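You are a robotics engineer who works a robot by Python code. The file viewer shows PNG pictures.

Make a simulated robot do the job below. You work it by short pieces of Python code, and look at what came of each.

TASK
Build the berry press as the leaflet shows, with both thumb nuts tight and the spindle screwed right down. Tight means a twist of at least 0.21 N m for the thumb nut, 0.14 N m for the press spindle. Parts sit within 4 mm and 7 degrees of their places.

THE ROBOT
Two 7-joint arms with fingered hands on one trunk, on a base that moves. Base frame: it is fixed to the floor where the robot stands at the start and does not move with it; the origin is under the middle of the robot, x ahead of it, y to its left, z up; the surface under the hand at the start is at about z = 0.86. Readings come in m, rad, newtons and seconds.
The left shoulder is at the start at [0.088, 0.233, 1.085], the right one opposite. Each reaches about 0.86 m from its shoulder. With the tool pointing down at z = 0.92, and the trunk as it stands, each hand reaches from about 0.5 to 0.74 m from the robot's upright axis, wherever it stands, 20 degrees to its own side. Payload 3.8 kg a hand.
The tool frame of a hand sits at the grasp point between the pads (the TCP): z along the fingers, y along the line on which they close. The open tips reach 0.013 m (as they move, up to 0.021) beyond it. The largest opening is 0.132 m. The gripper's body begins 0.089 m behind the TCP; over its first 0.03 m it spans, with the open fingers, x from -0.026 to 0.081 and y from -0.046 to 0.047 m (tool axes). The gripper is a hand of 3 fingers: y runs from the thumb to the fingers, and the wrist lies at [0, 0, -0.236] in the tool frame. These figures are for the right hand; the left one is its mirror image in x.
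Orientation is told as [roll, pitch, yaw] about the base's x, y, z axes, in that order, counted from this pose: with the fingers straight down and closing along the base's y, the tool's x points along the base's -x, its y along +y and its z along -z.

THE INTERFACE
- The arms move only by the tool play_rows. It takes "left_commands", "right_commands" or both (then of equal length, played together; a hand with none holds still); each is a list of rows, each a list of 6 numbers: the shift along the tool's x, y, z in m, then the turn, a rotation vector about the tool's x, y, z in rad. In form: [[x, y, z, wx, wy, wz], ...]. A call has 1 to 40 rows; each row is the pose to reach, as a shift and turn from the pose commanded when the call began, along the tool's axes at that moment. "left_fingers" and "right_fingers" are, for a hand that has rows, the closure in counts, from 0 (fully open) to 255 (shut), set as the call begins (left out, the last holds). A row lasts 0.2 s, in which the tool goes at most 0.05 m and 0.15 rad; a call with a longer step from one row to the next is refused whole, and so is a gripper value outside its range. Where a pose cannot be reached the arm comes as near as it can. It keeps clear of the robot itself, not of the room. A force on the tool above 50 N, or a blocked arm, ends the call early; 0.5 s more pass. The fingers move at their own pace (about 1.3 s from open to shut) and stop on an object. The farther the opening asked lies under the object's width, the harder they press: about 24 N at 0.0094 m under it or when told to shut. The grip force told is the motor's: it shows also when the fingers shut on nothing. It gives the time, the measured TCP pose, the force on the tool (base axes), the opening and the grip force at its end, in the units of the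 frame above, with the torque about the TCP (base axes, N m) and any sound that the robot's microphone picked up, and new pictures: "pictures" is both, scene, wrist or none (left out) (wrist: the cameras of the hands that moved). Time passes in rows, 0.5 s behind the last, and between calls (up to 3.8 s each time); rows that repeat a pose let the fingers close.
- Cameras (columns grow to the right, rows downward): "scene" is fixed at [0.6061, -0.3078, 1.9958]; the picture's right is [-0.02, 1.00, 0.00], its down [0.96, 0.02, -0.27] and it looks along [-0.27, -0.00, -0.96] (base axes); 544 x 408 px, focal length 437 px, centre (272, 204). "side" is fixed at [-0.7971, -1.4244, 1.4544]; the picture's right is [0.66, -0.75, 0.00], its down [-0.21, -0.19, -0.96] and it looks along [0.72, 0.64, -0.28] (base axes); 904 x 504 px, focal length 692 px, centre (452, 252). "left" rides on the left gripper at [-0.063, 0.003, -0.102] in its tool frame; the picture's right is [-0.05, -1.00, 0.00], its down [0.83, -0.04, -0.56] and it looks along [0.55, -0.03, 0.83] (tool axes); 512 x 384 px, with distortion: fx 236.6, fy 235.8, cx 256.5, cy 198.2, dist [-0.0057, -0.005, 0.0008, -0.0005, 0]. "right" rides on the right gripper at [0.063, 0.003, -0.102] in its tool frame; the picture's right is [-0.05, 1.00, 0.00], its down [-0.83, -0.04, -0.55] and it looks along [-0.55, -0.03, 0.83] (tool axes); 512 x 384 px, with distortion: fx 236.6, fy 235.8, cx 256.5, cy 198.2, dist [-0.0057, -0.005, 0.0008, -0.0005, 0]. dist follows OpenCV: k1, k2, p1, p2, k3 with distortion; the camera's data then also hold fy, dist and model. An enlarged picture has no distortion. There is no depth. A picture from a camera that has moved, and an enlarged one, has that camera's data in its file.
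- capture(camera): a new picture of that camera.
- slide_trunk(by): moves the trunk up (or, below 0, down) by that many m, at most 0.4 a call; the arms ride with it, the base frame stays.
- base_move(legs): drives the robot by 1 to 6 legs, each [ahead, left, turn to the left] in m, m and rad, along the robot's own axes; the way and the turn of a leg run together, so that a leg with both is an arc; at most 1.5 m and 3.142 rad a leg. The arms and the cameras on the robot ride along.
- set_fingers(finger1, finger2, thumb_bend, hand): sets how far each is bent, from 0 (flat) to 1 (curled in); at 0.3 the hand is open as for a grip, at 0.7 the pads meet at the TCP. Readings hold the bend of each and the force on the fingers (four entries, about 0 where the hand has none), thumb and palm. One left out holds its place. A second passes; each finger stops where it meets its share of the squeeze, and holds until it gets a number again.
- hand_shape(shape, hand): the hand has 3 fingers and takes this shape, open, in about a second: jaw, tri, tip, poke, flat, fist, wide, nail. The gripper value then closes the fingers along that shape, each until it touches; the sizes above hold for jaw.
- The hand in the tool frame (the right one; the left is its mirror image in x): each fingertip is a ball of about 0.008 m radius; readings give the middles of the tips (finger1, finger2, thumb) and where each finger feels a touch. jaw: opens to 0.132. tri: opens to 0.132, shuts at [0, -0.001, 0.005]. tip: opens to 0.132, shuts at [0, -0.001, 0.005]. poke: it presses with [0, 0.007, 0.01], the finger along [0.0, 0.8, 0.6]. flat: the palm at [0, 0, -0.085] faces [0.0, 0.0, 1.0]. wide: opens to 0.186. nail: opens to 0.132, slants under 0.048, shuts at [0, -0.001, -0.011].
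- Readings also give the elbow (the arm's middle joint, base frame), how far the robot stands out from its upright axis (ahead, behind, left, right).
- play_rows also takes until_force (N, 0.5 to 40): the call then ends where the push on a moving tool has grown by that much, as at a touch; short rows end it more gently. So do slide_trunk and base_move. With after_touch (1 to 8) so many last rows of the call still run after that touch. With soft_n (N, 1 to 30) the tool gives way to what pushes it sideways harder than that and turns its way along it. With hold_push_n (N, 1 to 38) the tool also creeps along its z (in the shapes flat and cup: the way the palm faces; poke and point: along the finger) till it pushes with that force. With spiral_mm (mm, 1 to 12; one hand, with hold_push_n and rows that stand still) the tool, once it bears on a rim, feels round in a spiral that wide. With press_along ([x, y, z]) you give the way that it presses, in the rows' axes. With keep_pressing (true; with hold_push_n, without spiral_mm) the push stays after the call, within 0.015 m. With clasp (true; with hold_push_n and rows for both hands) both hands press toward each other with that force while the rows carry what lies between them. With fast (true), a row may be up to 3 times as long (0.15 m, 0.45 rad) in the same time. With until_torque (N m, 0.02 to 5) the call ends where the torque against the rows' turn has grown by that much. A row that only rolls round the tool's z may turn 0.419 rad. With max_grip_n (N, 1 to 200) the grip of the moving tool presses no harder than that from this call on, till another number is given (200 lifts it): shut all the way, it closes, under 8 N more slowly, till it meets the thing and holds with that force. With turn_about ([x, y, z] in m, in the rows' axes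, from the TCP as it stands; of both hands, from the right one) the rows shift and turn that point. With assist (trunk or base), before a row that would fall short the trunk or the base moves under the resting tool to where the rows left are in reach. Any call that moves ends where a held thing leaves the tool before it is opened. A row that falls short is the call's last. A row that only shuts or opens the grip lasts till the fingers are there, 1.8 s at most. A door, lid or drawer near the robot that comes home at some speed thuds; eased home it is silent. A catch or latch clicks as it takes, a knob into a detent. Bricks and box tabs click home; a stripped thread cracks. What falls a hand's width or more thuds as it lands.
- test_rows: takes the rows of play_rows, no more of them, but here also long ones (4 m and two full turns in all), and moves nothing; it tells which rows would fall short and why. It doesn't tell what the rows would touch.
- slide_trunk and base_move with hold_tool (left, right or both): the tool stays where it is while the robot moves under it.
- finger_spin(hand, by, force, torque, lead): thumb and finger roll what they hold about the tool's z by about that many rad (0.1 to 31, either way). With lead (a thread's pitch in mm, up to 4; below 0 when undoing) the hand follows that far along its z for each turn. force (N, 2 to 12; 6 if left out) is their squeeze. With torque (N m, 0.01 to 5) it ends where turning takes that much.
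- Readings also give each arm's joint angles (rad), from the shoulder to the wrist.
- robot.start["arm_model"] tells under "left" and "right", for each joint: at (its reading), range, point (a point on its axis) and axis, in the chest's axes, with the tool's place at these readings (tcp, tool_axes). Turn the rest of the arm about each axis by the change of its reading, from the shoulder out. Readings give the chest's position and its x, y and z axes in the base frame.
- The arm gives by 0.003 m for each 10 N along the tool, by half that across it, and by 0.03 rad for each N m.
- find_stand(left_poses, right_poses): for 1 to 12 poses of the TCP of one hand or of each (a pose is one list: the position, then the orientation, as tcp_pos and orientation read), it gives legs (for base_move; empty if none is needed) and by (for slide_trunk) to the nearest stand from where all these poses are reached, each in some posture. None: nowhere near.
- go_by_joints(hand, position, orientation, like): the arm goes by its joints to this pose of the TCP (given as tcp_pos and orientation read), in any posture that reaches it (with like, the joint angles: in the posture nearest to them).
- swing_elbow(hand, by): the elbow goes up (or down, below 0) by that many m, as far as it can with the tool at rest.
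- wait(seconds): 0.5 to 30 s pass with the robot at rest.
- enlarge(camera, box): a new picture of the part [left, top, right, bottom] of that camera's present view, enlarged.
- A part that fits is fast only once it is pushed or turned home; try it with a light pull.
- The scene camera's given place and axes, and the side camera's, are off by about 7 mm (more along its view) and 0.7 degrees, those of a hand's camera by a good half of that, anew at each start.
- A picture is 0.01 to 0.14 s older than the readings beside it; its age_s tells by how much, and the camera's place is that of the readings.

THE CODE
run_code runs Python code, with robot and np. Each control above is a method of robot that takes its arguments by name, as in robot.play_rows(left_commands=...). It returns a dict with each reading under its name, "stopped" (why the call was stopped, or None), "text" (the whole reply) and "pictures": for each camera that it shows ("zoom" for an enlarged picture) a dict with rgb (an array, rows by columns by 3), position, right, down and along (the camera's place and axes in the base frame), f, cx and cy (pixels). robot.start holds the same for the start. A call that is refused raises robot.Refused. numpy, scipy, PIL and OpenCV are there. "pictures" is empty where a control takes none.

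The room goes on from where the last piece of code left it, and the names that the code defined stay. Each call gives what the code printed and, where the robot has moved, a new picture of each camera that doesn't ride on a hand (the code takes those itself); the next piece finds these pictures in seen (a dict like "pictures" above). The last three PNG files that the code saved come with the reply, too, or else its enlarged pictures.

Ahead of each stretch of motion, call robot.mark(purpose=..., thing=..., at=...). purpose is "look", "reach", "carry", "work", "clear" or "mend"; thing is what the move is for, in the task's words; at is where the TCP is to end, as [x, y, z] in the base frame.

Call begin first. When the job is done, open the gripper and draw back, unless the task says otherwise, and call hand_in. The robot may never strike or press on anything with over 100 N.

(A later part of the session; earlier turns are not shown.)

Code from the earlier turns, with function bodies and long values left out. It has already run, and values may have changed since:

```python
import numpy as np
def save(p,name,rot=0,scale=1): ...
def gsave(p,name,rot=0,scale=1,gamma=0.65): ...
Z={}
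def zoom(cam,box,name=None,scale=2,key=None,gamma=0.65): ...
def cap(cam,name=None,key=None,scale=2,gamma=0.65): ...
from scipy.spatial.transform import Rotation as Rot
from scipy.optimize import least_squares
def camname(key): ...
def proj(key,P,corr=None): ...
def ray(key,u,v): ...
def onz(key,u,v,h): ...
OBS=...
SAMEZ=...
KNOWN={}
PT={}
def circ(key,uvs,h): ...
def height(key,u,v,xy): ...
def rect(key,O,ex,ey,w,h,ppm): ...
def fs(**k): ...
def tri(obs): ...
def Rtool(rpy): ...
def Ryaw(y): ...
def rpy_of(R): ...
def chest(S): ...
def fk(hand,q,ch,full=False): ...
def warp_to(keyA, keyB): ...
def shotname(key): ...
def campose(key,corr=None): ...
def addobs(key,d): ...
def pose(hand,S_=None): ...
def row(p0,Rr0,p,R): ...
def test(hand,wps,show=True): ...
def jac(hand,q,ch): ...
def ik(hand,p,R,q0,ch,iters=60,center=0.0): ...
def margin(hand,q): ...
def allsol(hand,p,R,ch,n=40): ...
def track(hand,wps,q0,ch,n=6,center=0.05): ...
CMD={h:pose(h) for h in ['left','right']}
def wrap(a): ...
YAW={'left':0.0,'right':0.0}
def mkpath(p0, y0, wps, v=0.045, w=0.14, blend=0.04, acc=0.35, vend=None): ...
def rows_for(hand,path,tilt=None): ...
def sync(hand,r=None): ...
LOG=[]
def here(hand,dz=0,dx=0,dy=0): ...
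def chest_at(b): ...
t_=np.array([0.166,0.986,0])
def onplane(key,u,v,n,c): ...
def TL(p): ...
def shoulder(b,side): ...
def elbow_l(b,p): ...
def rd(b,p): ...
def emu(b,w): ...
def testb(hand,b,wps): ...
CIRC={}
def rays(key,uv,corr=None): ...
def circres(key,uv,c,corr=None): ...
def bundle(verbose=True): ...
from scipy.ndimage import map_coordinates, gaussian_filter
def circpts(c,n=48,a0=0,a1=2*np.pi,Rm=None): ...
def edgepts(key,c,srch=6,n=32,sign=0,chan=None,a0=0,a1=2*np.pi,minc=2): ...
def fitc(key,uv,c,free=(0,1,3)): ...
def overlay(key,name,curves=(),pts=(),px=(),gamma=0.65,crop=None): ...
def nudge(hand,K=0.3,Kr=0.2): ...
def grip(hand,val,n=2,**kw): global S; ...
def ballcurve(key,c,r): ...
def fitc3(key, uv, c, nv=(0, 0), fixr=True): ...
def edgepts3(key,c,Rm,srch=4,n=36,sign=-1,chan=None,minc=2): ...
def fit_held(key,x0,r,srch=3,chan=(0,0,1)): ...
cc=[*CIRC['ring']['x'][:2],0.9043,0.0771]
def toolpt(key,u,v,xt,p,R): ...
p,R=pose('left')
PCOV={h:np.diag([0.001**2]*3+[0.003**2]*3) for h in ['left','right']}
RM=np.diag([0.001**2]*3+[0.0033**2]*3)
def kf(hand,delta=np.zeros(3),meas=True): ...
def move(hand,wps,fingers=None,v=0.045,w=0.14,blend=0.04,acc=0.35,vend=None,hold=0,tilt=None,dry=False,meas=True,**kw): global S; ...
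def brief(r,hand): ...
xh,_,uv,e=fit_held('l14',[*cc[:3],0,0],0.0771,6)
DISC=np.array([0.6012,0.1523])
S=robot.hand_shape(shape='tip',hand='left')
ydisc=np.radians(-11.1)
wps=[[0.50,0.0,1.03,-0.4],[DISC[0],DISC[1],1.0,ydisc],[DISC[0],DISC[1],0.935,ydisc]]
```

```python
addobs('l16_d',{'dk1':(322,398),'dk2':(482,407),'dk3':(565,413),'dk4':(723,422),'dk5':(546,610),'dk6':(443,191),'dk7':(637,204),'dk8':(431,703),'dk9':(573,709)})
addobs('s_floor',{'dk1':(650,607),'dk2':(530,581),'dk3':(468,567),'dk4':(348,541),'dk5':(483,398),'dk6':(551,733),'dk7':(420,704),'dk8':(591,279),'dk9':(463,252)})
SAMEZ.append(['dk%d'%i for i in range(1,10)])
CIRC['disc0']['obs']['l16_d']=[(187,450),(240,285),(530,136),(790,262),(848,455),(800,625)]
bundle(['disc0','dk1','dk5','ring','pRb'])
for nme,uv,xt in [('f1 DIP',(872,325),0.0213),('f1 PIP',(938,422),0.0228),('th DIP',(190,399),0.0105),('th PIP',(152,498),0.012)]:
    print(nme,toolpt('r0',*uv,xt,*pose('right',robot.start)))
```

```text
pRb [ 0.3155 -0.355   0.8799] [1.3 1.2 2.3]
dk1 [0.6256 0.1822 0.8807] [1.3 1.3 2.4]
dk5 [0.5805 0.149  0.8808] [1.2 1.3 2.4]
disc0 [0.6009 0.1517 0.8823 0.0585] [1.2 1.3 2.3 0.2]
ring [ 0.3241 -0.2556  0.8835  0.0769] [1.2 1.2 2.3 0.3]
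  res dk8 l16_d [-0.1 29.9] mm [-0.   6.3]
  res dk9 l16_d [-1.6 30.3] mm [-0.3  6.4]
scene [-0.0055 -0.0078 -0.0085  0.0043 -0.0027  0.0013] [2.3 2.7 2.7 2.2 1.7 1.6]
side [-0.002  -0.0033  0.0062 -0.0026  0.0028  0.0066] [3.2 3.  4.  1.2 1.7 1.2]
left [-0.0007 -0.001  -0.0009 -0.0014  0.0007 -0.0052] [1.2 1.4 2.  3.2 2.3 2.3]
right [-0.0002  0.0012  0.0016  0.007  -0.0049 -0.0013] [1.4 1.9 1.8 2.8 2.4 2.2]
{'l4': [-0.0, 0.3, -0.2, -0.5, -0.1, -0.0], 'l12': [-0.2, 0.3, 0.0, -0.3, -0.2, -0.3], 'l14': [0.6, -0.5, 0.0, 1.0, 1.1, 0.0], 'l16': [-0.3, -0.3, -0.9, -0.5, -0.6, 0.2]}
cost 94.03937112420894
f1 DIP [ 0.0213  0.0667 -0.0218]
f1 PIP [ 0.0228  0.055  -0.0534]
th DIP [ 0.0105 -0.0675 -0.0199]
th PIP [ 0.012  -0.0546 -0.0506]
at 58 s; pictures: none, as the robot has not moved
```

```python
OBS['dk8']['s_floor']=(588,319); OBS['dk9']['s_floor']=(460,291)
KNOWN['bc2']=(np.array([0.347,-0.45,0.8668]),np.array([1,1,0.0012]))
bundle(['disc0','dk1','dk5','ring','pRb','pan1'])
DISC=CIRC['disc0']['x'][:2].copy()
robot.mark(purpose='reach',thing='slotted floor disc',at=[DISC[0],DISC[1],0.879])
move('left',[[DISC[0],DISC[1],0.90,ydisc]],fingers=0,v=0.007,acc=1)
print(S['left_fingertips'])
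move('left',[[DISC[0],DISC[1],0.8792,ydisc]],v=0.012)
grip('left',255,2,max_grip_n=14)
cap('left','a.png','l17')
```

```text
pRb [ 0.3152 -0.3549  0.8782] [1.2 1.2 1.3]
dk1 [0.6257 0.1822 0.8798] [1.2 1.3 1.5]
dk5 [0.5807 0.149  0.8798] [1.2 1.3 1.5]
disc0 [0.6008 0.1519 0.8807 0.0585] [1.2 1.3 1.4 0.2]
ring [ 0.3239 -0.2555  0.8819  0.077 ] [1.2 1.2 1.3 0.3]
pan1 [ 0.3228 -0.2566  0.9037  0.0771] [1.2 1.2 1.2 0.3]
scene [-0.0052 -0.0073 -0.0077  0.0046 -0.0028  0.0013] [2.3 2.6 2.3 2.2 1.7 1.6]
side [-0.0023 -0.0018  0.0053 -0.0026  0.0029  0.0067] [3.2 2.2 3.8 1.2 1.7 1.2]
left [-0.0009 -0.0013  0.0006  0.0006  0.0008 -0.0051] [1.2 1.2 1.4 3.1 2.3 2.3]
right [-0.0001  0.0003  0.0026  0.0071 -0.0051 -0.0013] [1.4 1.5 1.4 2.8 2.4 2.2]
{'l4': [0.0, 0.4, -0.2, -0.7, -0.0, -0.0], 'l12': [-0.4, 0.2, -0.1, -0.1, -0.4, -0.4], 'l14': [0.7, -0.5, 0.1, 0.8, 1.3, 0.2], 'l16': [-0.2, -0.4, -0.4, 0.9, -0.2, 0.2]}
cost 52.111628744520665
 t 60.0 stop: None | pos [0.6014 0.1521 0.8996] rpy [0.001, 0.001, -0.193] F [-0.4, 1.1, -1.0] T [-0.01, -0.04, 0.0] gap 0.131 grip 0.1
   err mm [ 0.6  0.2 -0.4] mrad [1. 1. 1.] q [1.342, 1.093, -1.215, 0.81, -1.518, 1.452, -1.696]
[[-0.0121, 0.0738, 0.005], [0.0126, 0.0736, 0.0045], [0.0, -0.0751, 0.0033]]
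 t 61.2 stop: None | pos [0.6005 0.1528 0.8786] rpy [0.001, -0.001, -0.191] F [-0.4, -0.2, 0.7] T [0.04, 0.01, -0.01] gap 0.131 grip 0.1
   err mm [-0.3  0.9 -0.6] mrad [ 1. -1.  3.] q [1.311, 1.073, -1.216, 0.792, -1.522, 1.415, -1.703]
 t 62.5 stop: None | pos [0.6006 0.1523 0.8788] rpy [0.001, -0.001, -0.193] F [0.03, -0.27, 0.19] T [-0.03, 0.0, -0.02] gap 0.1128 grip 13.9
    left_touch : [[-0.0114, 0.0576, 0.005], [0.0112, 0.0571, 0.0053], [-0.0001, -0.059, 0.0013]]
   tips [[-0.0117, 0.0619, 0.0063], [0.0121, 0.0614, 0.0055], [-0.0003, -0.0651, 0.0055]] ff [5.9, 5.9, 0.1, 0.0, 12.4, 0.0] bend [0.37, 0.37, 0.36]
at 63 s; pictures: scene, side, a.png
```

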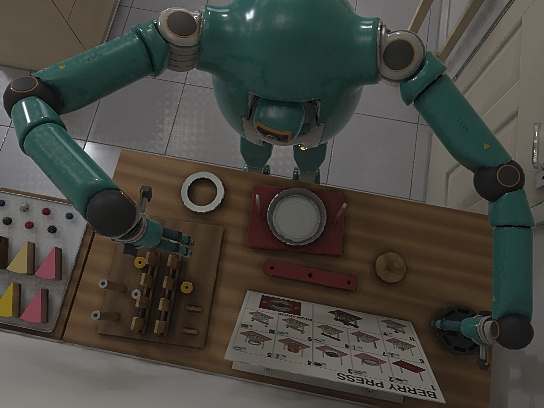

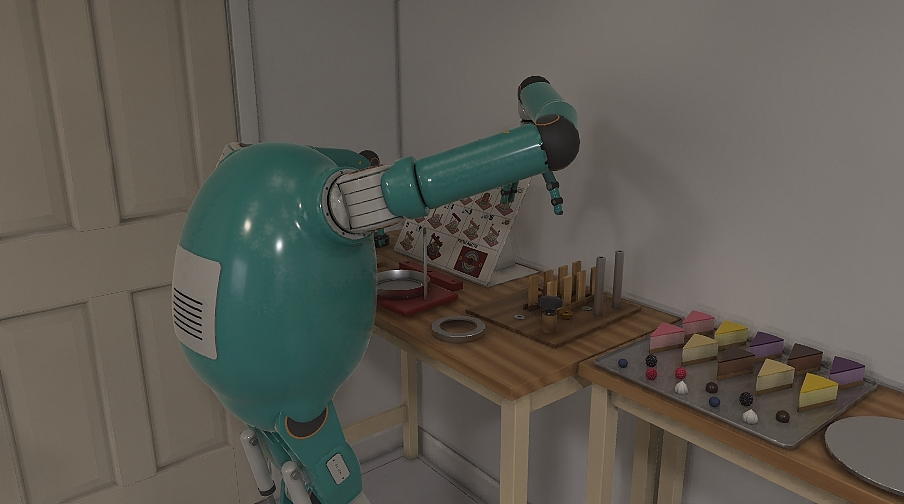

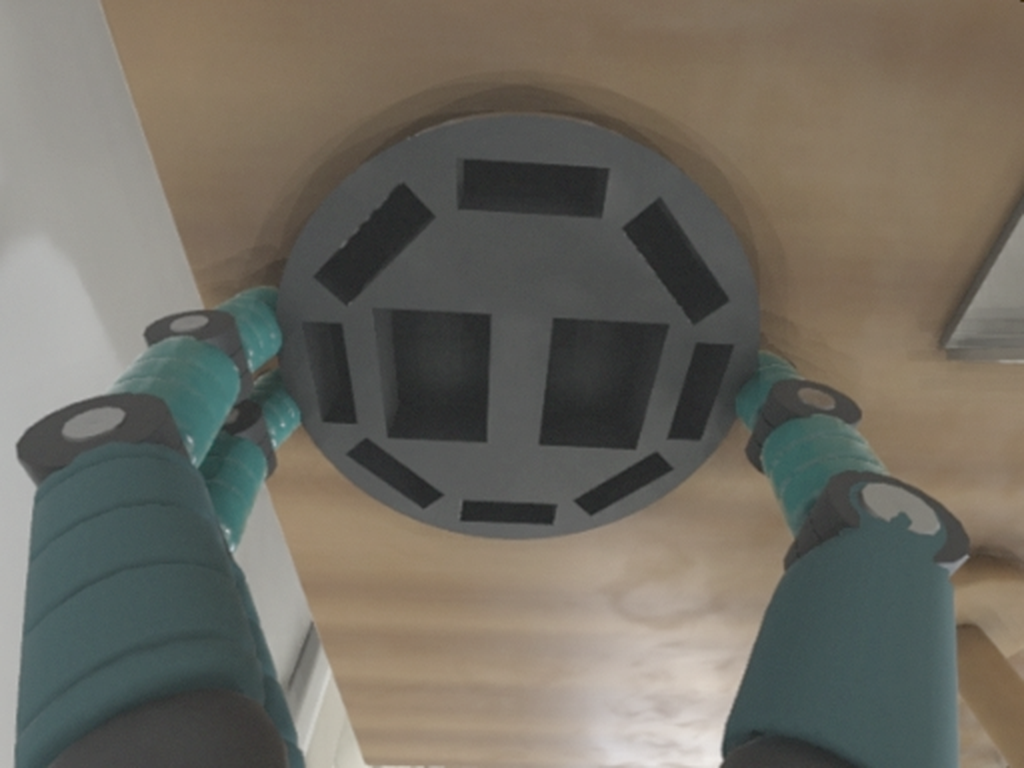

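```python
PANC=np.array([0.3229,-0.2565]); d=PT['pLt']-PT['pRt']; PYAW=np.arctan2(d[1],d[0])-np.pi/2; print(PYAW)
robot.mark(purpose='carry',thing='slotted floor disc',at=[PANC[0],PANC[1],0.9])
move('left',[[0.595,0.150,0.93,ydisc]],v=0.025,acc=0.3,vend=0.6)
if S['left_finger_gap']>0.11 and S['left_gripper_force']>10:
    wps=[[0.55,0.13,1.02,ydisc],[0.42,-0.06,1.10,-0.14],[PANC[0],PANC[1],1.10,PYAW],[PANC[0],PANC[1],0.94,PYAW]]
    if move('left',wps,v=0.04,blend=[0.05,0.08,0.02],dry=True): move('left',wps,v=0.04,blend=[0.05,0.08,0.02])
cap('left','a.png','l18'); zoom('scene',[235,165,375,270],'b.png',2,'s_b4')
```

```text
-0.08576513142510667
 t 63.7 stop: None | pos [0.5955 0.1497 0.9292] rpy [0.001, -0.001, -0.191] F [-0.4, -0.1, -1.9] T [0.03, 0.02, -0.03] gap 0.1114 grip 13.6
    left_touch : [[-0.0108, 0.0572, 0.006], [0.0109, 0.057, 0.0056], [-0.0003, -0.0592, 0.0014]]
   err mm [ 0.5 -0.3 -0.8] mrad [ 1. -1.  3.] q [1.374, 1.148, -1.204, 0.895, -1.515, 1.499, -1.651]
20 every row is in reach
 t 68.2 stop: None | pos [ 0.3217 -0.2559  0.9394] rpy [0.004, 0.001, -0.084] F [-0.3, -0.5, -2.2] T [0.01, -0.03, 0.02] gap 0.1112 grip 14.3
    left_touch : [[-0.0112, 0.0563, 0.0067], [0.0107, 0.0564, 0.0058], [-0.0013, -0.0589, -0.0009]]
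   err mm [-1.2  0.6 -0.6] mrad [4. 1. 2.] q [1.648, 0.801, -1.375, 2.176, -1.569, 1.449, 0.138]
at 68 s; pictures: scene, side, a.png, b.png
```

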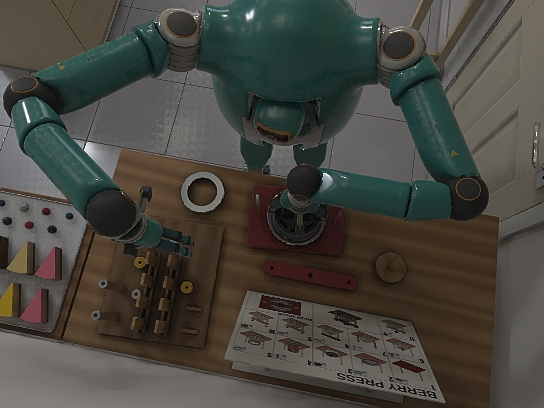

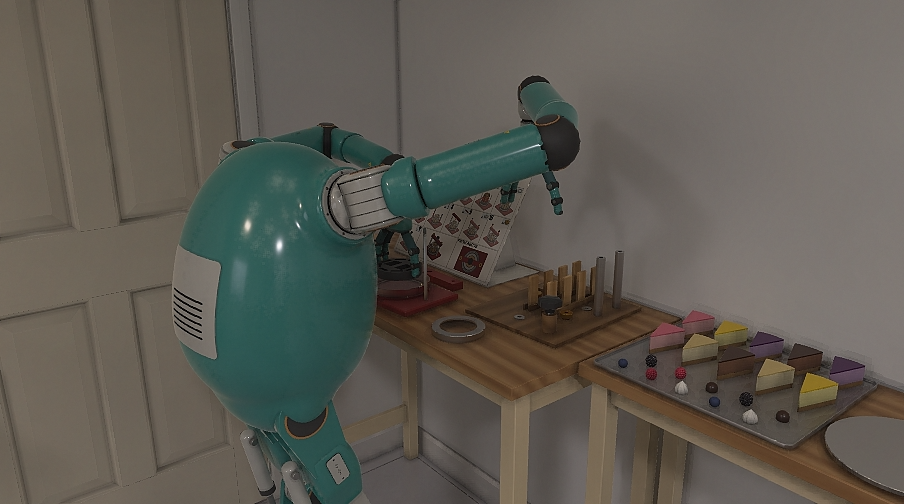

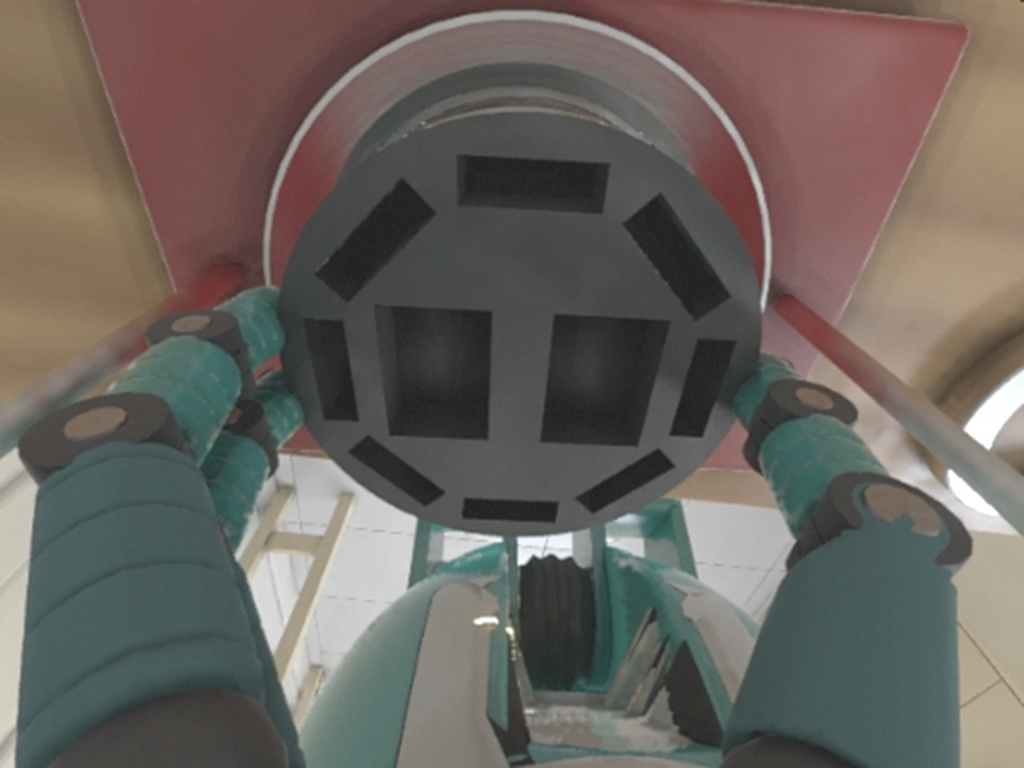

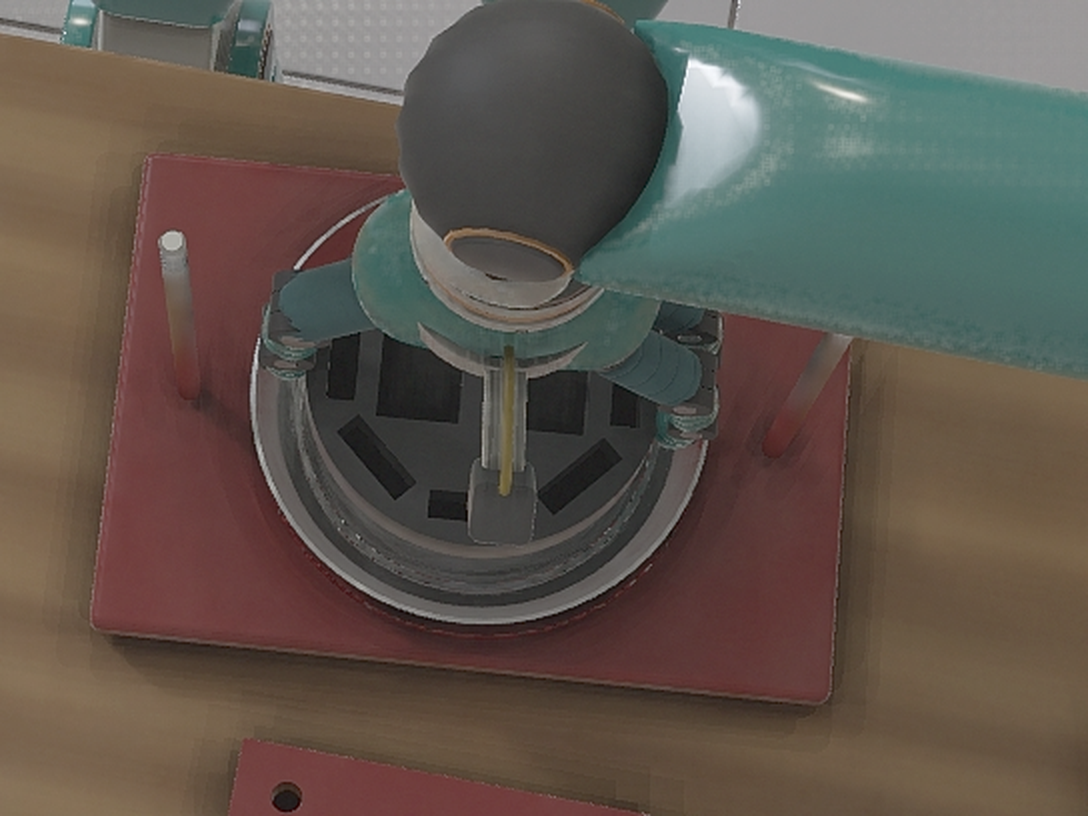

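```python
def gray(key,chan=None,sig=0.7):
    im=np.asarray(Z[key]['rgb']).astype(float); g=im.mean(2) if chan is None else im@np.array(chan,float); return gaussian_filter(g,sig)
def Rz(a): return Rot.from_euler('z',a).as_matrix()
def disc_model():
    E=[] # (point, tangent, outward-to-bright direction)
    def rectE(c,ex,ey,hx,hy,n):
        for sgn in (1,-1):
            for t in np.linspace(-.7,.7,n): E.append((c+ex*hx*t+sgn*ey*hy,ex,sgn*ey))
            for t in np.linspace(-.5,.5,2 if hy<0.006 else n): E.append((c+ey*hy*t+sgn*ex*hx,ey,sgn*ex))
    for k in range(8):
        er=Rz(k*np.pi/4)[:,0]; et=Rz(k*np.pi/4)[:,1]; rectE(er*0.046,et,er,0.0146,0.00455,4)
    for s in(1,-1): rectE(np.array([0,s*0.0205,0]),np.eye(3)[0],np.eye(3)[1],0.01885,0.0135,4)
    return [np.array(a) for a in zip(*E)]
DM=disc_model()
def fit_model(key,M,x0,free=(0,1,2,3,4,5),srch=(5,3,2),chan=None,signed=True,minc=1.0,prior=None,mask=None):
    # x: pos(3), tilt x,y (world), yaw
    g=gray(key,chan); s=Z[key]['scale']; x=np.array(x0,float); free=list(free)
    def W(x): R=Rot.from_rotvec([x[3],x[4],0]).as_matrix()@Rz(x[5]); return x[:3]+M[0]@R.T,R
    for sr in srch:
        P,R=W(x); uv=proj(key,P)/s; t=proj(key,P+1e-4*M[1]@R.T)/s-uv; nn=np.c_[t[:,1],-t[:,0]]; nn/=np.linalg.norm(nn,axis=1)[:,None]
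        o=proj(key,P+1e-4*M[2]@R.T)/s-uv; nn*=np.sign((nn*o).sum(1))[:,None]
        ts=np.arange(-sr,sr+.01,0.1); Q=uv[:,None]+ts[None,:,None]*nn[:,None]
        v=map_coordinates(g,[Q[...,1]-.5,Q[...,0]-.5],order=3,mode='nearest'); dv=np.gradient(v,axis=1)/0.1; sc=dv if signed else np.abs(dv)
        i=sc.argmax(1); ok=(sc.max(1)>minc)&(i>0)&(i<len(ts)-1)&(uv.min(1)>2)&(uv[:,0]<g.shape[1]-2)&(uv[:,1]<g.shape[0]-2)
        E=Q[np.arange(len(i)),i]
        if mask is not None: ok&=mask(E*s)
        def f(y):
            xx=x.copy(); xx[free]=y; r=((proj(key,W(xx)[0][ok])/s-E[ok])*nn[ok]).sum(1)/0.3
            if prior is not None: r=np.r_[r,((xx-np.array(x0))/np.array(prior))[free]]
            return r
        r=least_squares(f,x[free],loss='cauchy',x_scale=np.array([.001]*3+[.01]*3)[free]); x[free]=r.x
    res=r.fun[:ok.sum()]*0.3
    return x,E[ok]*s,res
p,R=pose('left')
x,E,res=fit_model('l18',DM,[*(p+[0,0,0.001]),0,0,PYAW]); print('disc',x,len(res),np.median(np.abs(res)))
uv=edgepts('l18',CIRC['pan1']['x'],5,30,-1,chan=(0,0,1),a0=-1.5,a1=1.4); pc,e=fitc('l18',uv,CIRC['pan1']['x'],(0,1,2)); print('pan',pc,e.round(1)); print(fitc('l18',uv,CIRC['pan1']['x'],(0,1))[0])
overlay('l18','a.png',[circpts(pc)],px=np.r_[E,uv])
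xs,E,res=fit_model('s_b4',DM,x,(0,1,5),srch=(8,4,2)); print('scene disc',xs,len(res),np.median(np.abs(res)))
```

```text
disc [ 0.322  -0.2565  0.9409 -0.001  -0.0013 -0.0786] 128 0.10036148758786731
pan [ 0.3216 -0.256   0.9034  0.0771] [-0.   0.   0.   0.  -0.1  0.  -0.   0.   0.   0.  -0.  -0.  -0.  -0.   0.1  0.  -0.   0.   0.   0.   0.  -0.  -0.1  0.  -0.  -0. ]
[ 0.3215 -0.256   0.9037  0.0771]
scene disc [ 0.3231 -0.2568  0.9409 -0.001  -0.0013 -0.0803] 81 0.22655857707907956
at 68 s; pictures: a.png
```

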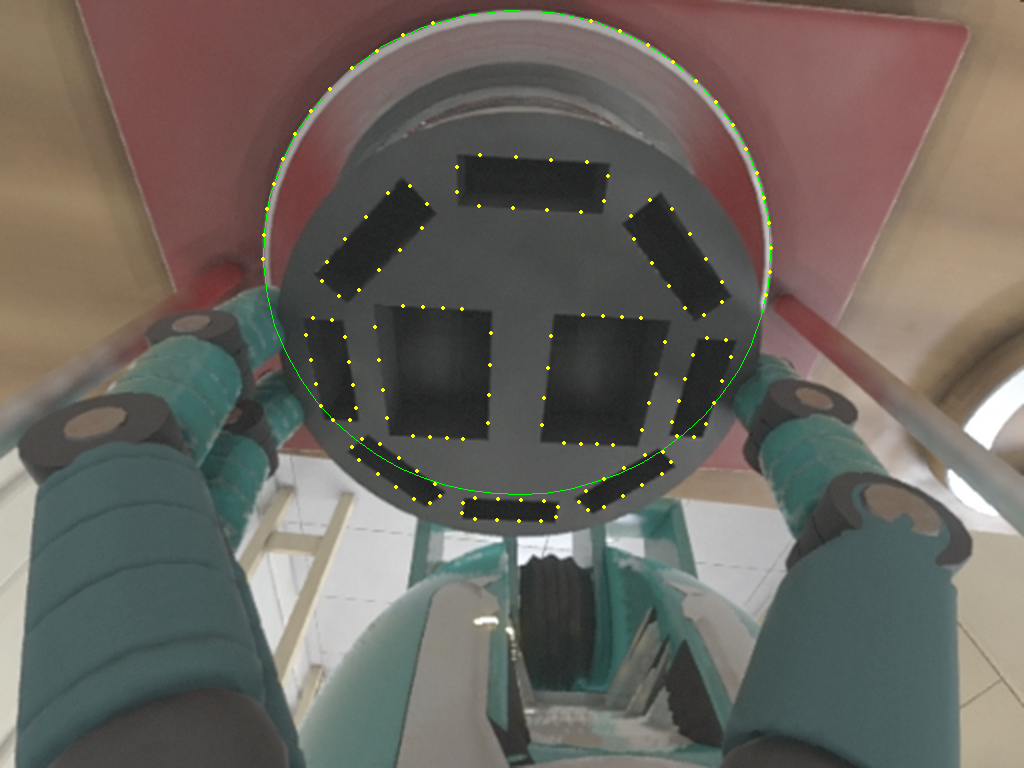

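```python
T=CMD['left'][0][:2]+[-0.0003,0.0003]
move('left',[[T[0],T[1],0.914,PYAW-0.004]],v=0.02,vend=0.5)
move('left',[[T[0],T[1],0.897,PYAW-0.004]],v=0.004,acc=1,until_force=6)
print(S['left_fingertips'],S['left_finger forces'])
cap('left','a.png','l19')
p,R=pose('left')
x,E,res=fit_model('l19',DM,[*(p+[0,0,0.001]),0,0,PYAW]); print('disc',x,len(res),np.median(np.abs(res)))
uv=edgepts('l19',CIRC['pan1']['x'],5,30,-1,chan=(0,0,1),a0=-1.3,a1=1.2); pc,e=fitc('l19',uv,CIRC['pan1']['x'],(0,1,2)); print('pan',pc)
zoom('side',[370,235,470,315],'c.png',1.5,'d_b4')
```

```text
t 69.2 stop: None | pos [ 0.3218 -0.2547  0.9139] rpy [0.002, 0.001, -0.092] F [0.4, 0.2, -2.1] T [-0.01, 0.0, -0.01] gap 0.1112 grip 13.8
    left_touch : [[-0.0118, 0.0563, 0.0062], [0.0116, 0.0558, 0.0066], [-0.0014, -0.0593, -0.0011]]
   err mm [-0.5  1.3 -0.1] mrad [ 2.  1. -2.] q [1.6, 0.782, -1.414, 2.166, -1.639, 1.422, 0.131]
 t 70.4 stop: stopped in row 4 (left hand): the force on the tool changed by as much as was asked; the commanded pose now lies on the row's line, as far along as the tool got | pos [ 0.3221 -0.256   0.9082] rpy [0.0, 0.001, -0.092] F [-0.1, 0.8, -0.7] T [-0.02, 0.02, -0.01] gap 0.1106 grip 14.3
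    left_touch : [[-0.0108, 0.0581, 0.006], [0.0115, 0.0575, 0.0061], [-0.0019, -0.0606, 0.002]]
[[-0.0117, 0.0619, 0.0063], [0.0121, 0.0614, 0.0055], [0.0001, -0.0639, 0.0052]] [9.5, 8.0, 0.2, 0.1, 18.9, 0.1]
disc [ 0.3234 -0.2545  0.9101 -0.0054 -0.0001 -0.0865] 128 0.09913376454033254
pan [ 0.3235 -0.2553  0.9031  0.0771]
at 70 s; pictures: scene, side, a.png, c.png
```

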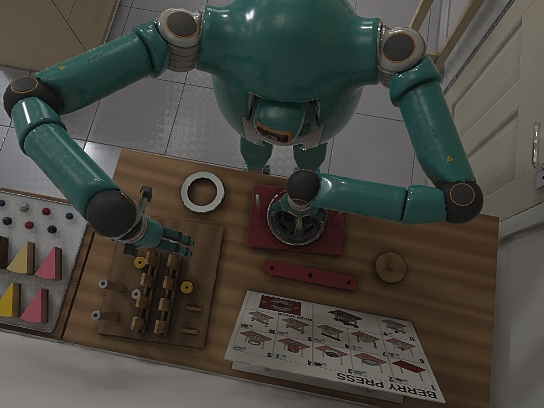

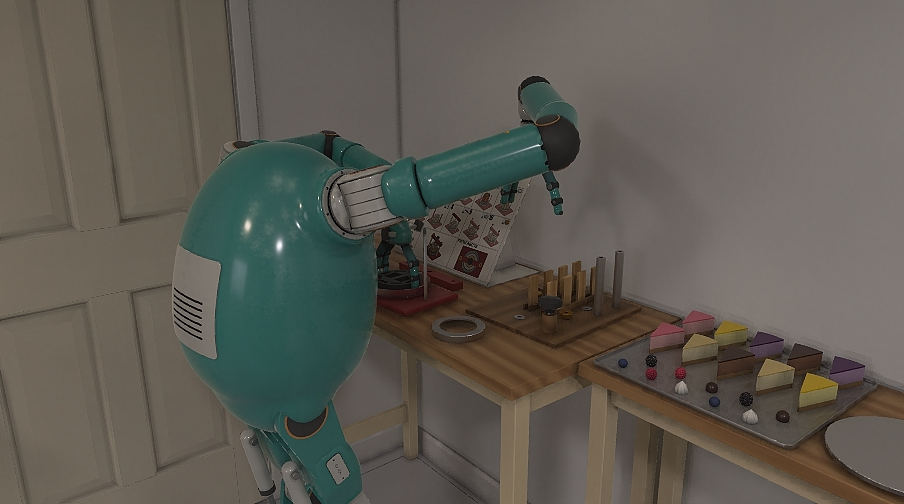

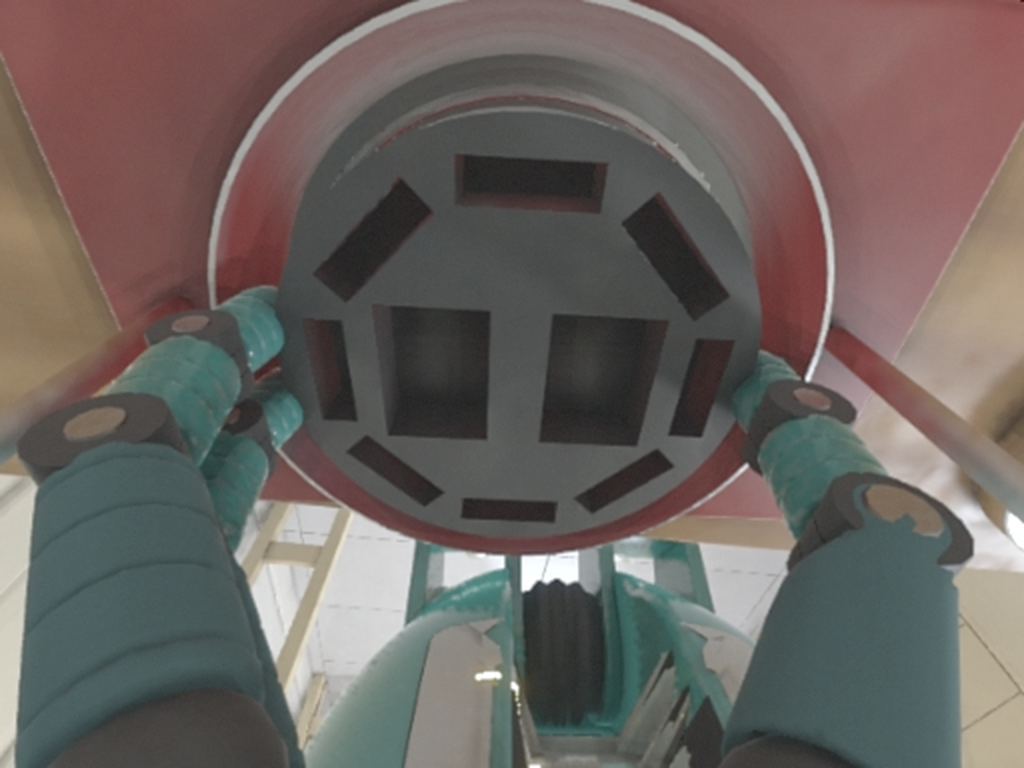

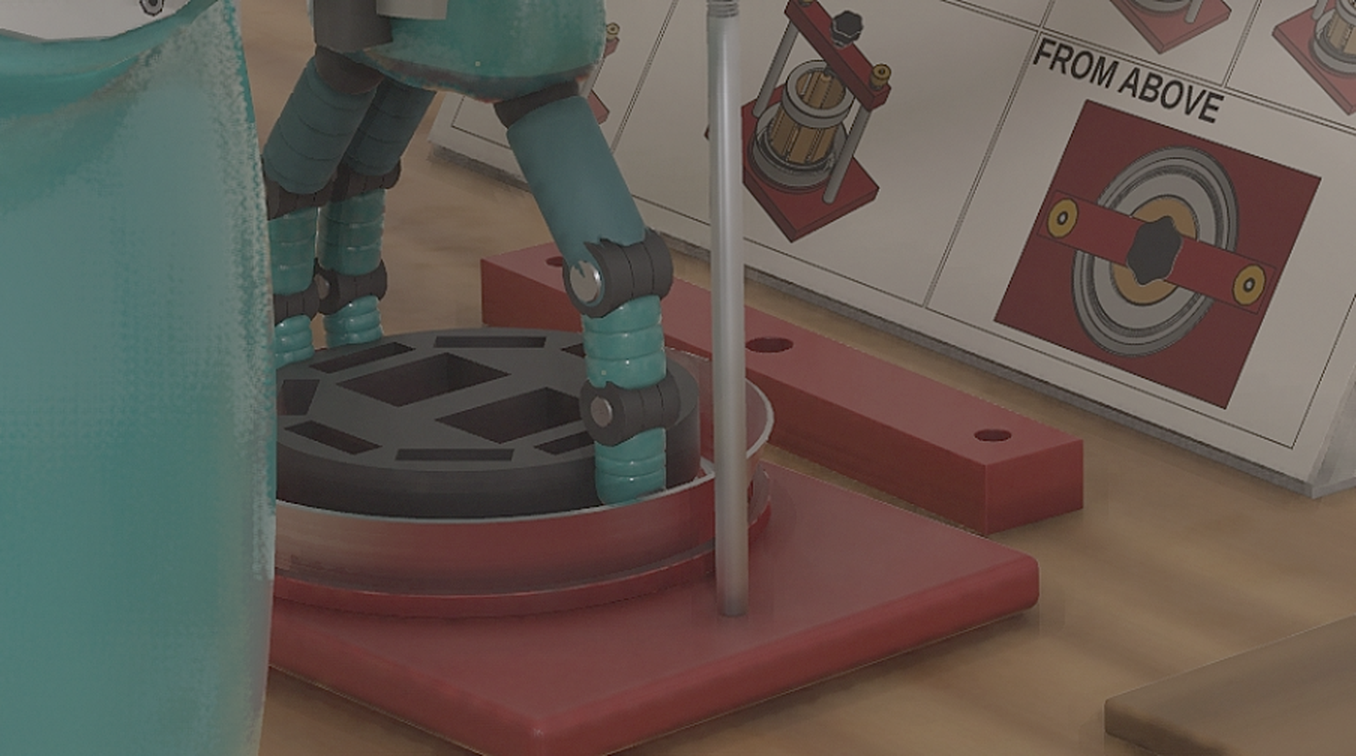

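```python
move('left',[[T[0],T[1]-0.0005,0.9125,PYAW-0.004]],v=0.003,acc=1,max_grip_n=200,fingers=255,hold=1)
print(S['left_fingertips'],S['left_finger forces'])
cap('left','a.png','l20')
p,R=pose('left')
x,E,res=fit_model('l20',DM,[*(p+[0,0,0.001]),0,0,PYAW]); print('disc',x,len(res),np.median(np.abs(res)))
uv=edgepts('l20',CIRC['pan1']['x'],5,60,-1,chan=(0,0,1)); pc,e=fitc('l20',uv,CIRC['pan1']['x'],(0,1,2)); print('pan',pc,e.round(1))
zoom('side',[370,235,470,315],'c.png',1.5,'d_b5')
```

```text
t 71.2 stop: None | pos [ 0.3213 -0.2586  0.9135] rpy [0.002, 0.001, -0.092] F [0.3, 0.8, -1.5] T [0.01, 0.03, -0.02] gap 0.1094 grip 23.9
    left_touch : [[-0.0102, 0.0565, 0.0056], [0.0102, 0.0557, 0.0065], [-0.0009, -0.0603, 0.0019]]
   err mm [-1.  -2.1  1. ] mrad [ 2.  1. -2.] q [1.6, 0.777, -1.412, 2.164, -1.641, 1.426, 0.134]
[[-0.0121, 0.0606, 0.006], [0.0116, 0.061, 0.0051], [-0.0007, -0.0655, 0.0036]] [12.8, 12.4, 0.0, 0.0, 25.5, 0.0]
disc [ 0.3228 -0.2569  0.9145 -0.0041 -0.002  -0.0864] 128 0.10384533183705091
pan [ 0.3227 -0.2557  0.9037  0.0771] [ 0.   0.1  0.   0.  -0.   0.  -0.  -0.1 -0.1 -0.1 -2.5 -1.  -0.   0.   0.1  2.5  2.1  1.3  0.4 -0.1  0.   0.  -0.   1.2 -0.1 -0.   0.  -0.   0.  -0.   0.
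  0.  -0.   0.  -0.  -0. ]
at 71 s; pictures: scene, side, a.png, c.png
```

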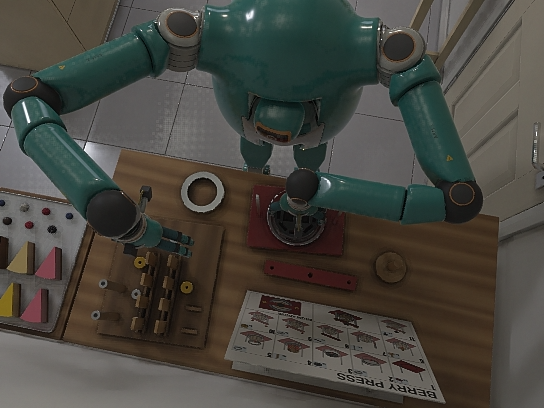

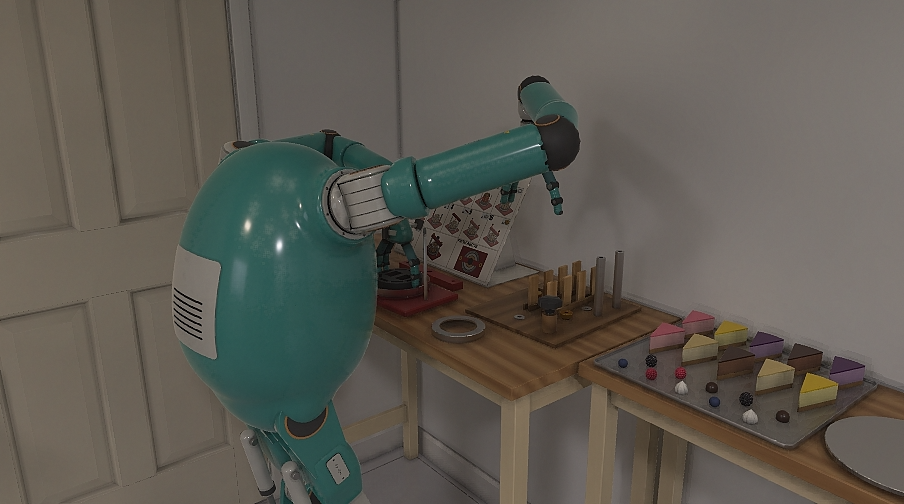

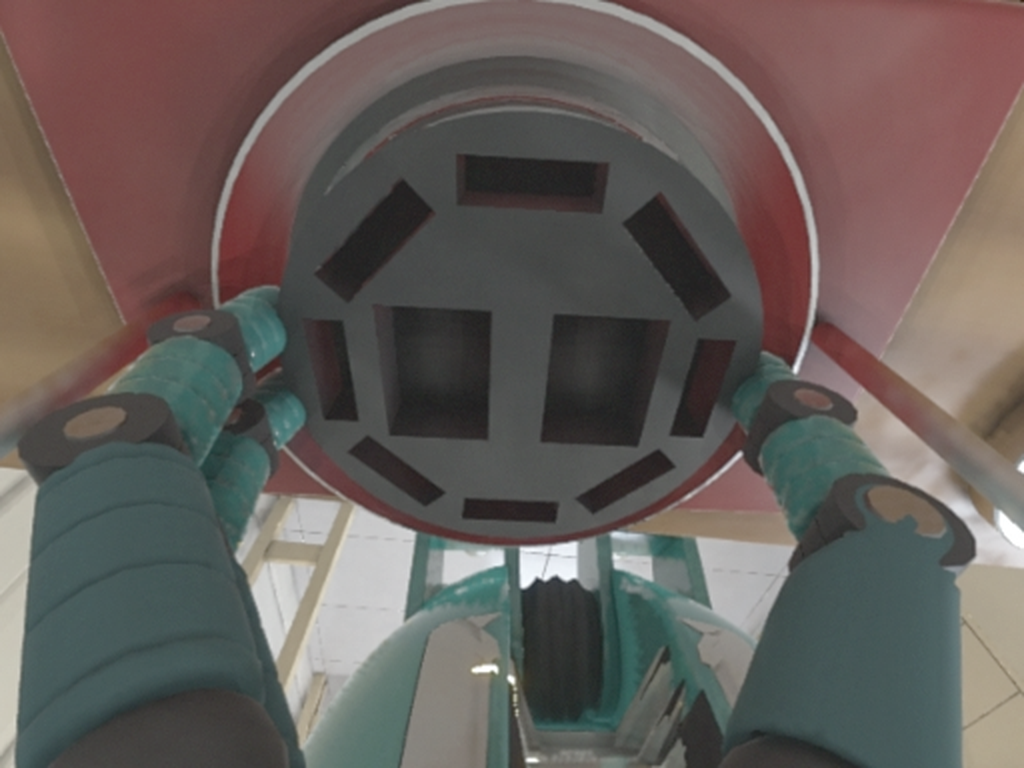

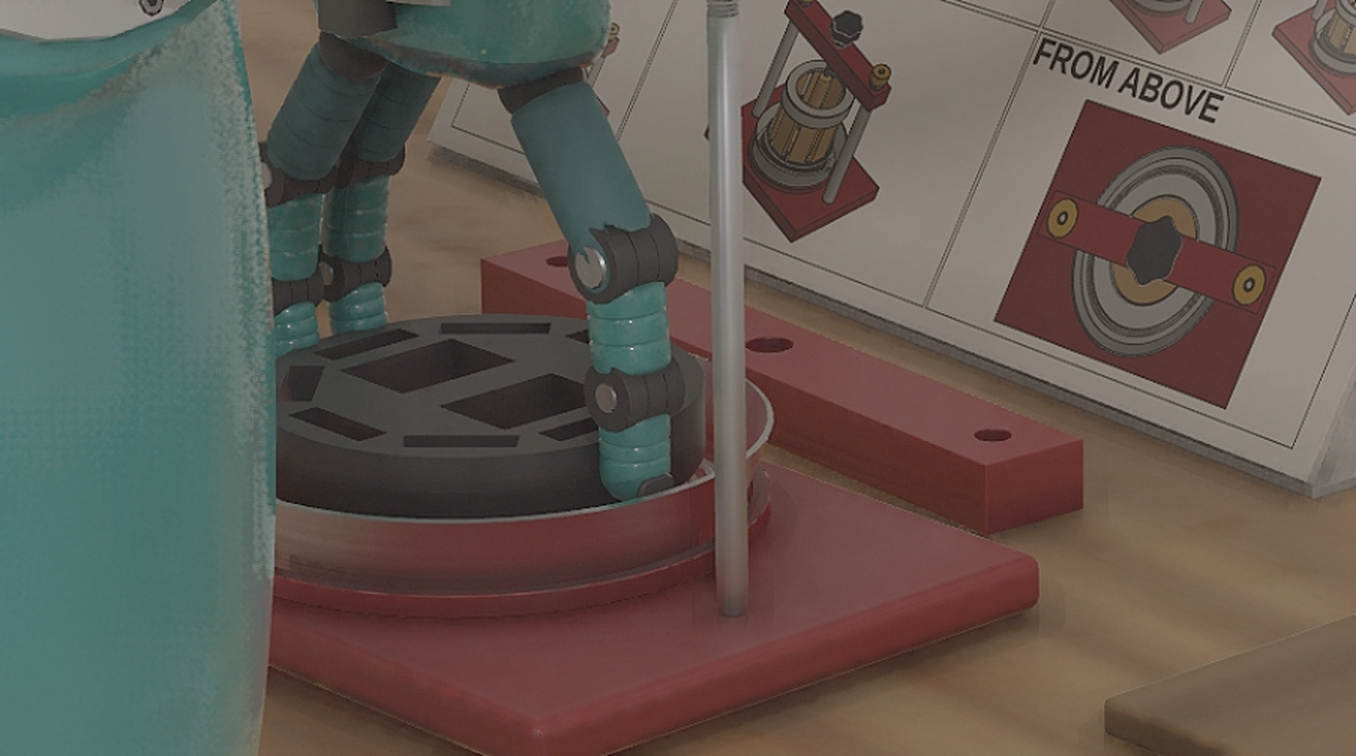

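```python
move('left',[here('left',-0.0005,0,0.0007)],acc=1,meas=False)
robot.mark(purpose='clear',thing='slotted floor disc',at=list(CMD['left'][0]))
grip('left',22,3)
cap('left','a.png','l21')
p,R=pose('left')
x,E,res=fit_model('l21',DM,[0.3228,-0.256,0.902,0,0,PYAW],srch=(8,4,2)); print('disc',x,len(res),np.median(np.abs(res)))
uv=edgepts('l21',CIRC['pan1']['x'],5,60,-1,chan=(0,0,1)); pc,e=fitc('l21',uv,CIRC['pan1']['x'],(0,1,2)); print('pan',pc)
zoom('side',[370,235,470,315],'c.png',1.5,'d_b6')
```

```text
t 71.4 stop: None | pos [ 0.3214 -0.2586  0.9134] rpy [0.002, 0.001, -0.092] F [0.0, 1.1, -2.0] T [-0.01, 0.01, -0.01] gap 0.109 grip 24.7
    left_touch : [[-0.0117, 0.0561, 0.0068], [0.0113, 0.0563, 0.0058], [-0.0011, -0.0601, 0.0004]]
   err mm [-0.7 -2.5  0.8] mrad [ 2.  1. -2.] q [1.6, 0.777, -1.414, 2.164, -1.641, 1.426, 0.134]
 t 73.3 stop: None | pos [ 0.3222 -0.2568  0.9136] rpy [0.002, 0.0, -0.092] F [0.05, 1.24, 1.6] T [-0.03, 0.04, 0.0] gap 0.1196 grip 0.0
    left_touch : [[-0.015, 0.0674, 0.0131], [0.0145, 0.0671, 0.0132], [-0.005, -0.0693, 0.0123]]
   tips [[-0.0127, 0.0636, 0.0068], [0.0122, 0.0632, 0.0068], [0.0001, -0.0661, 0.0059]] ff [6.1, 7.2, 0.0, 0.0, 15.4, 0.0] bend [0.36, 0.36, 0.34]
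disc [ 0.3236 -0.2555  0.9123 -0.0124 -0.0209 -0.0841] 128 0.10682386348337386
pan [ 0.3233 -0.2563  0.9026  0.0771]
at 74 s; pictures: scene, side, a.png, c.png
```

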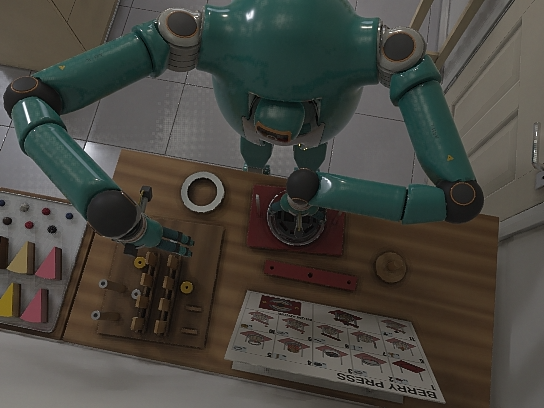

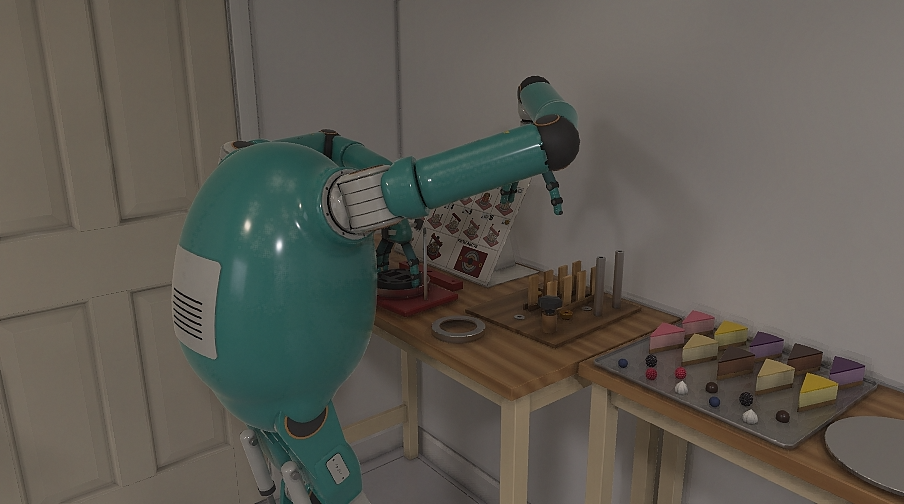

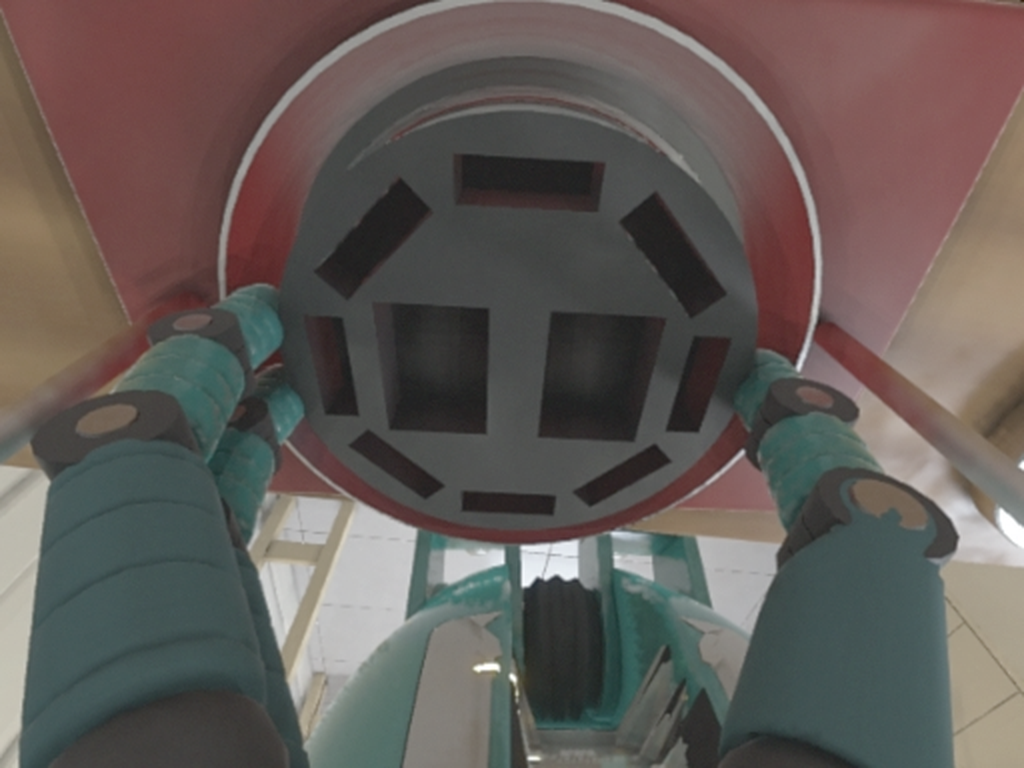

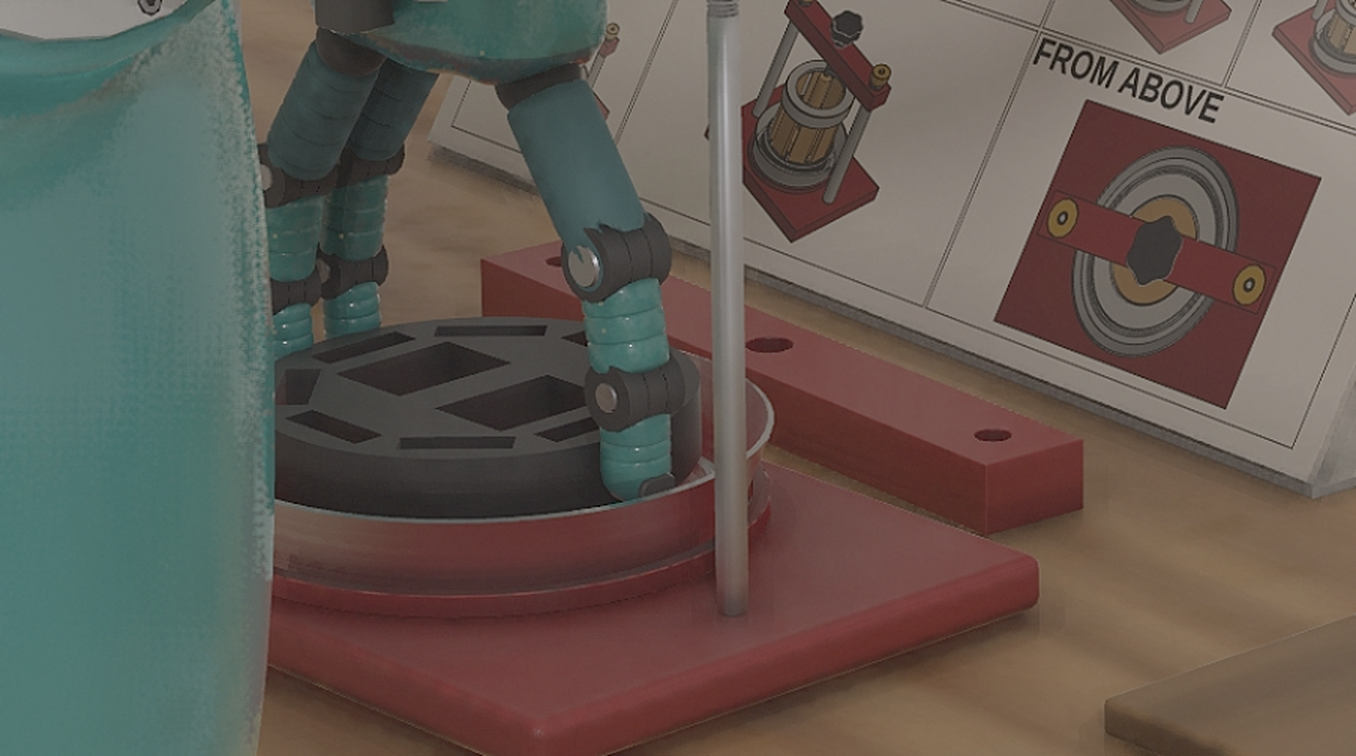

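```python
move('left',[here('left',0.003)],v=0.001,acc=1,meas=False,hold=2)
print(S['left_fingertips'],S['left_finger forces'])
cap('left','a.png','l22')
x,E,res=fit_model('l22',DM,[0.3228,-0.256,0.902,0,0,PYAW],srch=(8,4,2)); print('disc',x,len(res),np.median(np.abs(res)))
uv=edgepts('l22',CIRC['pan1']['x'],5,60,-1,chan=(0,0,1)); pc,e=fitc('l22',uv,CIRC['pan1']['x'],(0,1,2)); print('pan',pc)
zoom('side',[370,235,470,315],'c.png',1.5,'d_b7')
```

```text
t 75.2 stop: None | pos [ 0.3221 -0.2574  0.9155] rpy [0.002, 0.0, -0.092] F [0.09, 0.18, 1.06] T [0.01, -0.01, 0.01] gap 0.1242 grip 5.4
    left_touch : [[-0.0144, 0.0746, 0.0128], [0.0113, 0.0753, 0.0113], [0.0001, -0.0713, 0.0126]]
   err mm [-0.  -1.3 -0.1] mrad [ 2. -0. -2.] q [1.602, 0.782, -1.408, 2.166, -1.634, 1.428, 0.131]
[[-0.0119, 0.0683, 0.0054], [0.0118, 0.0699, 0.0053], [-0.0001, -0.0715, 0.0039]] [0.5, 0.6, 0.0, 0.0, 1.0, 0.0]
disc [ 0.3249 -0.2542  0.9019  0.0009 -0.0004 -0.0757] 128 0.10425538564844082
pan [ 0.3236 -0.2534  0.904   0.0771]
at 75 s; pictures: scene, side, a.png, c.png
```

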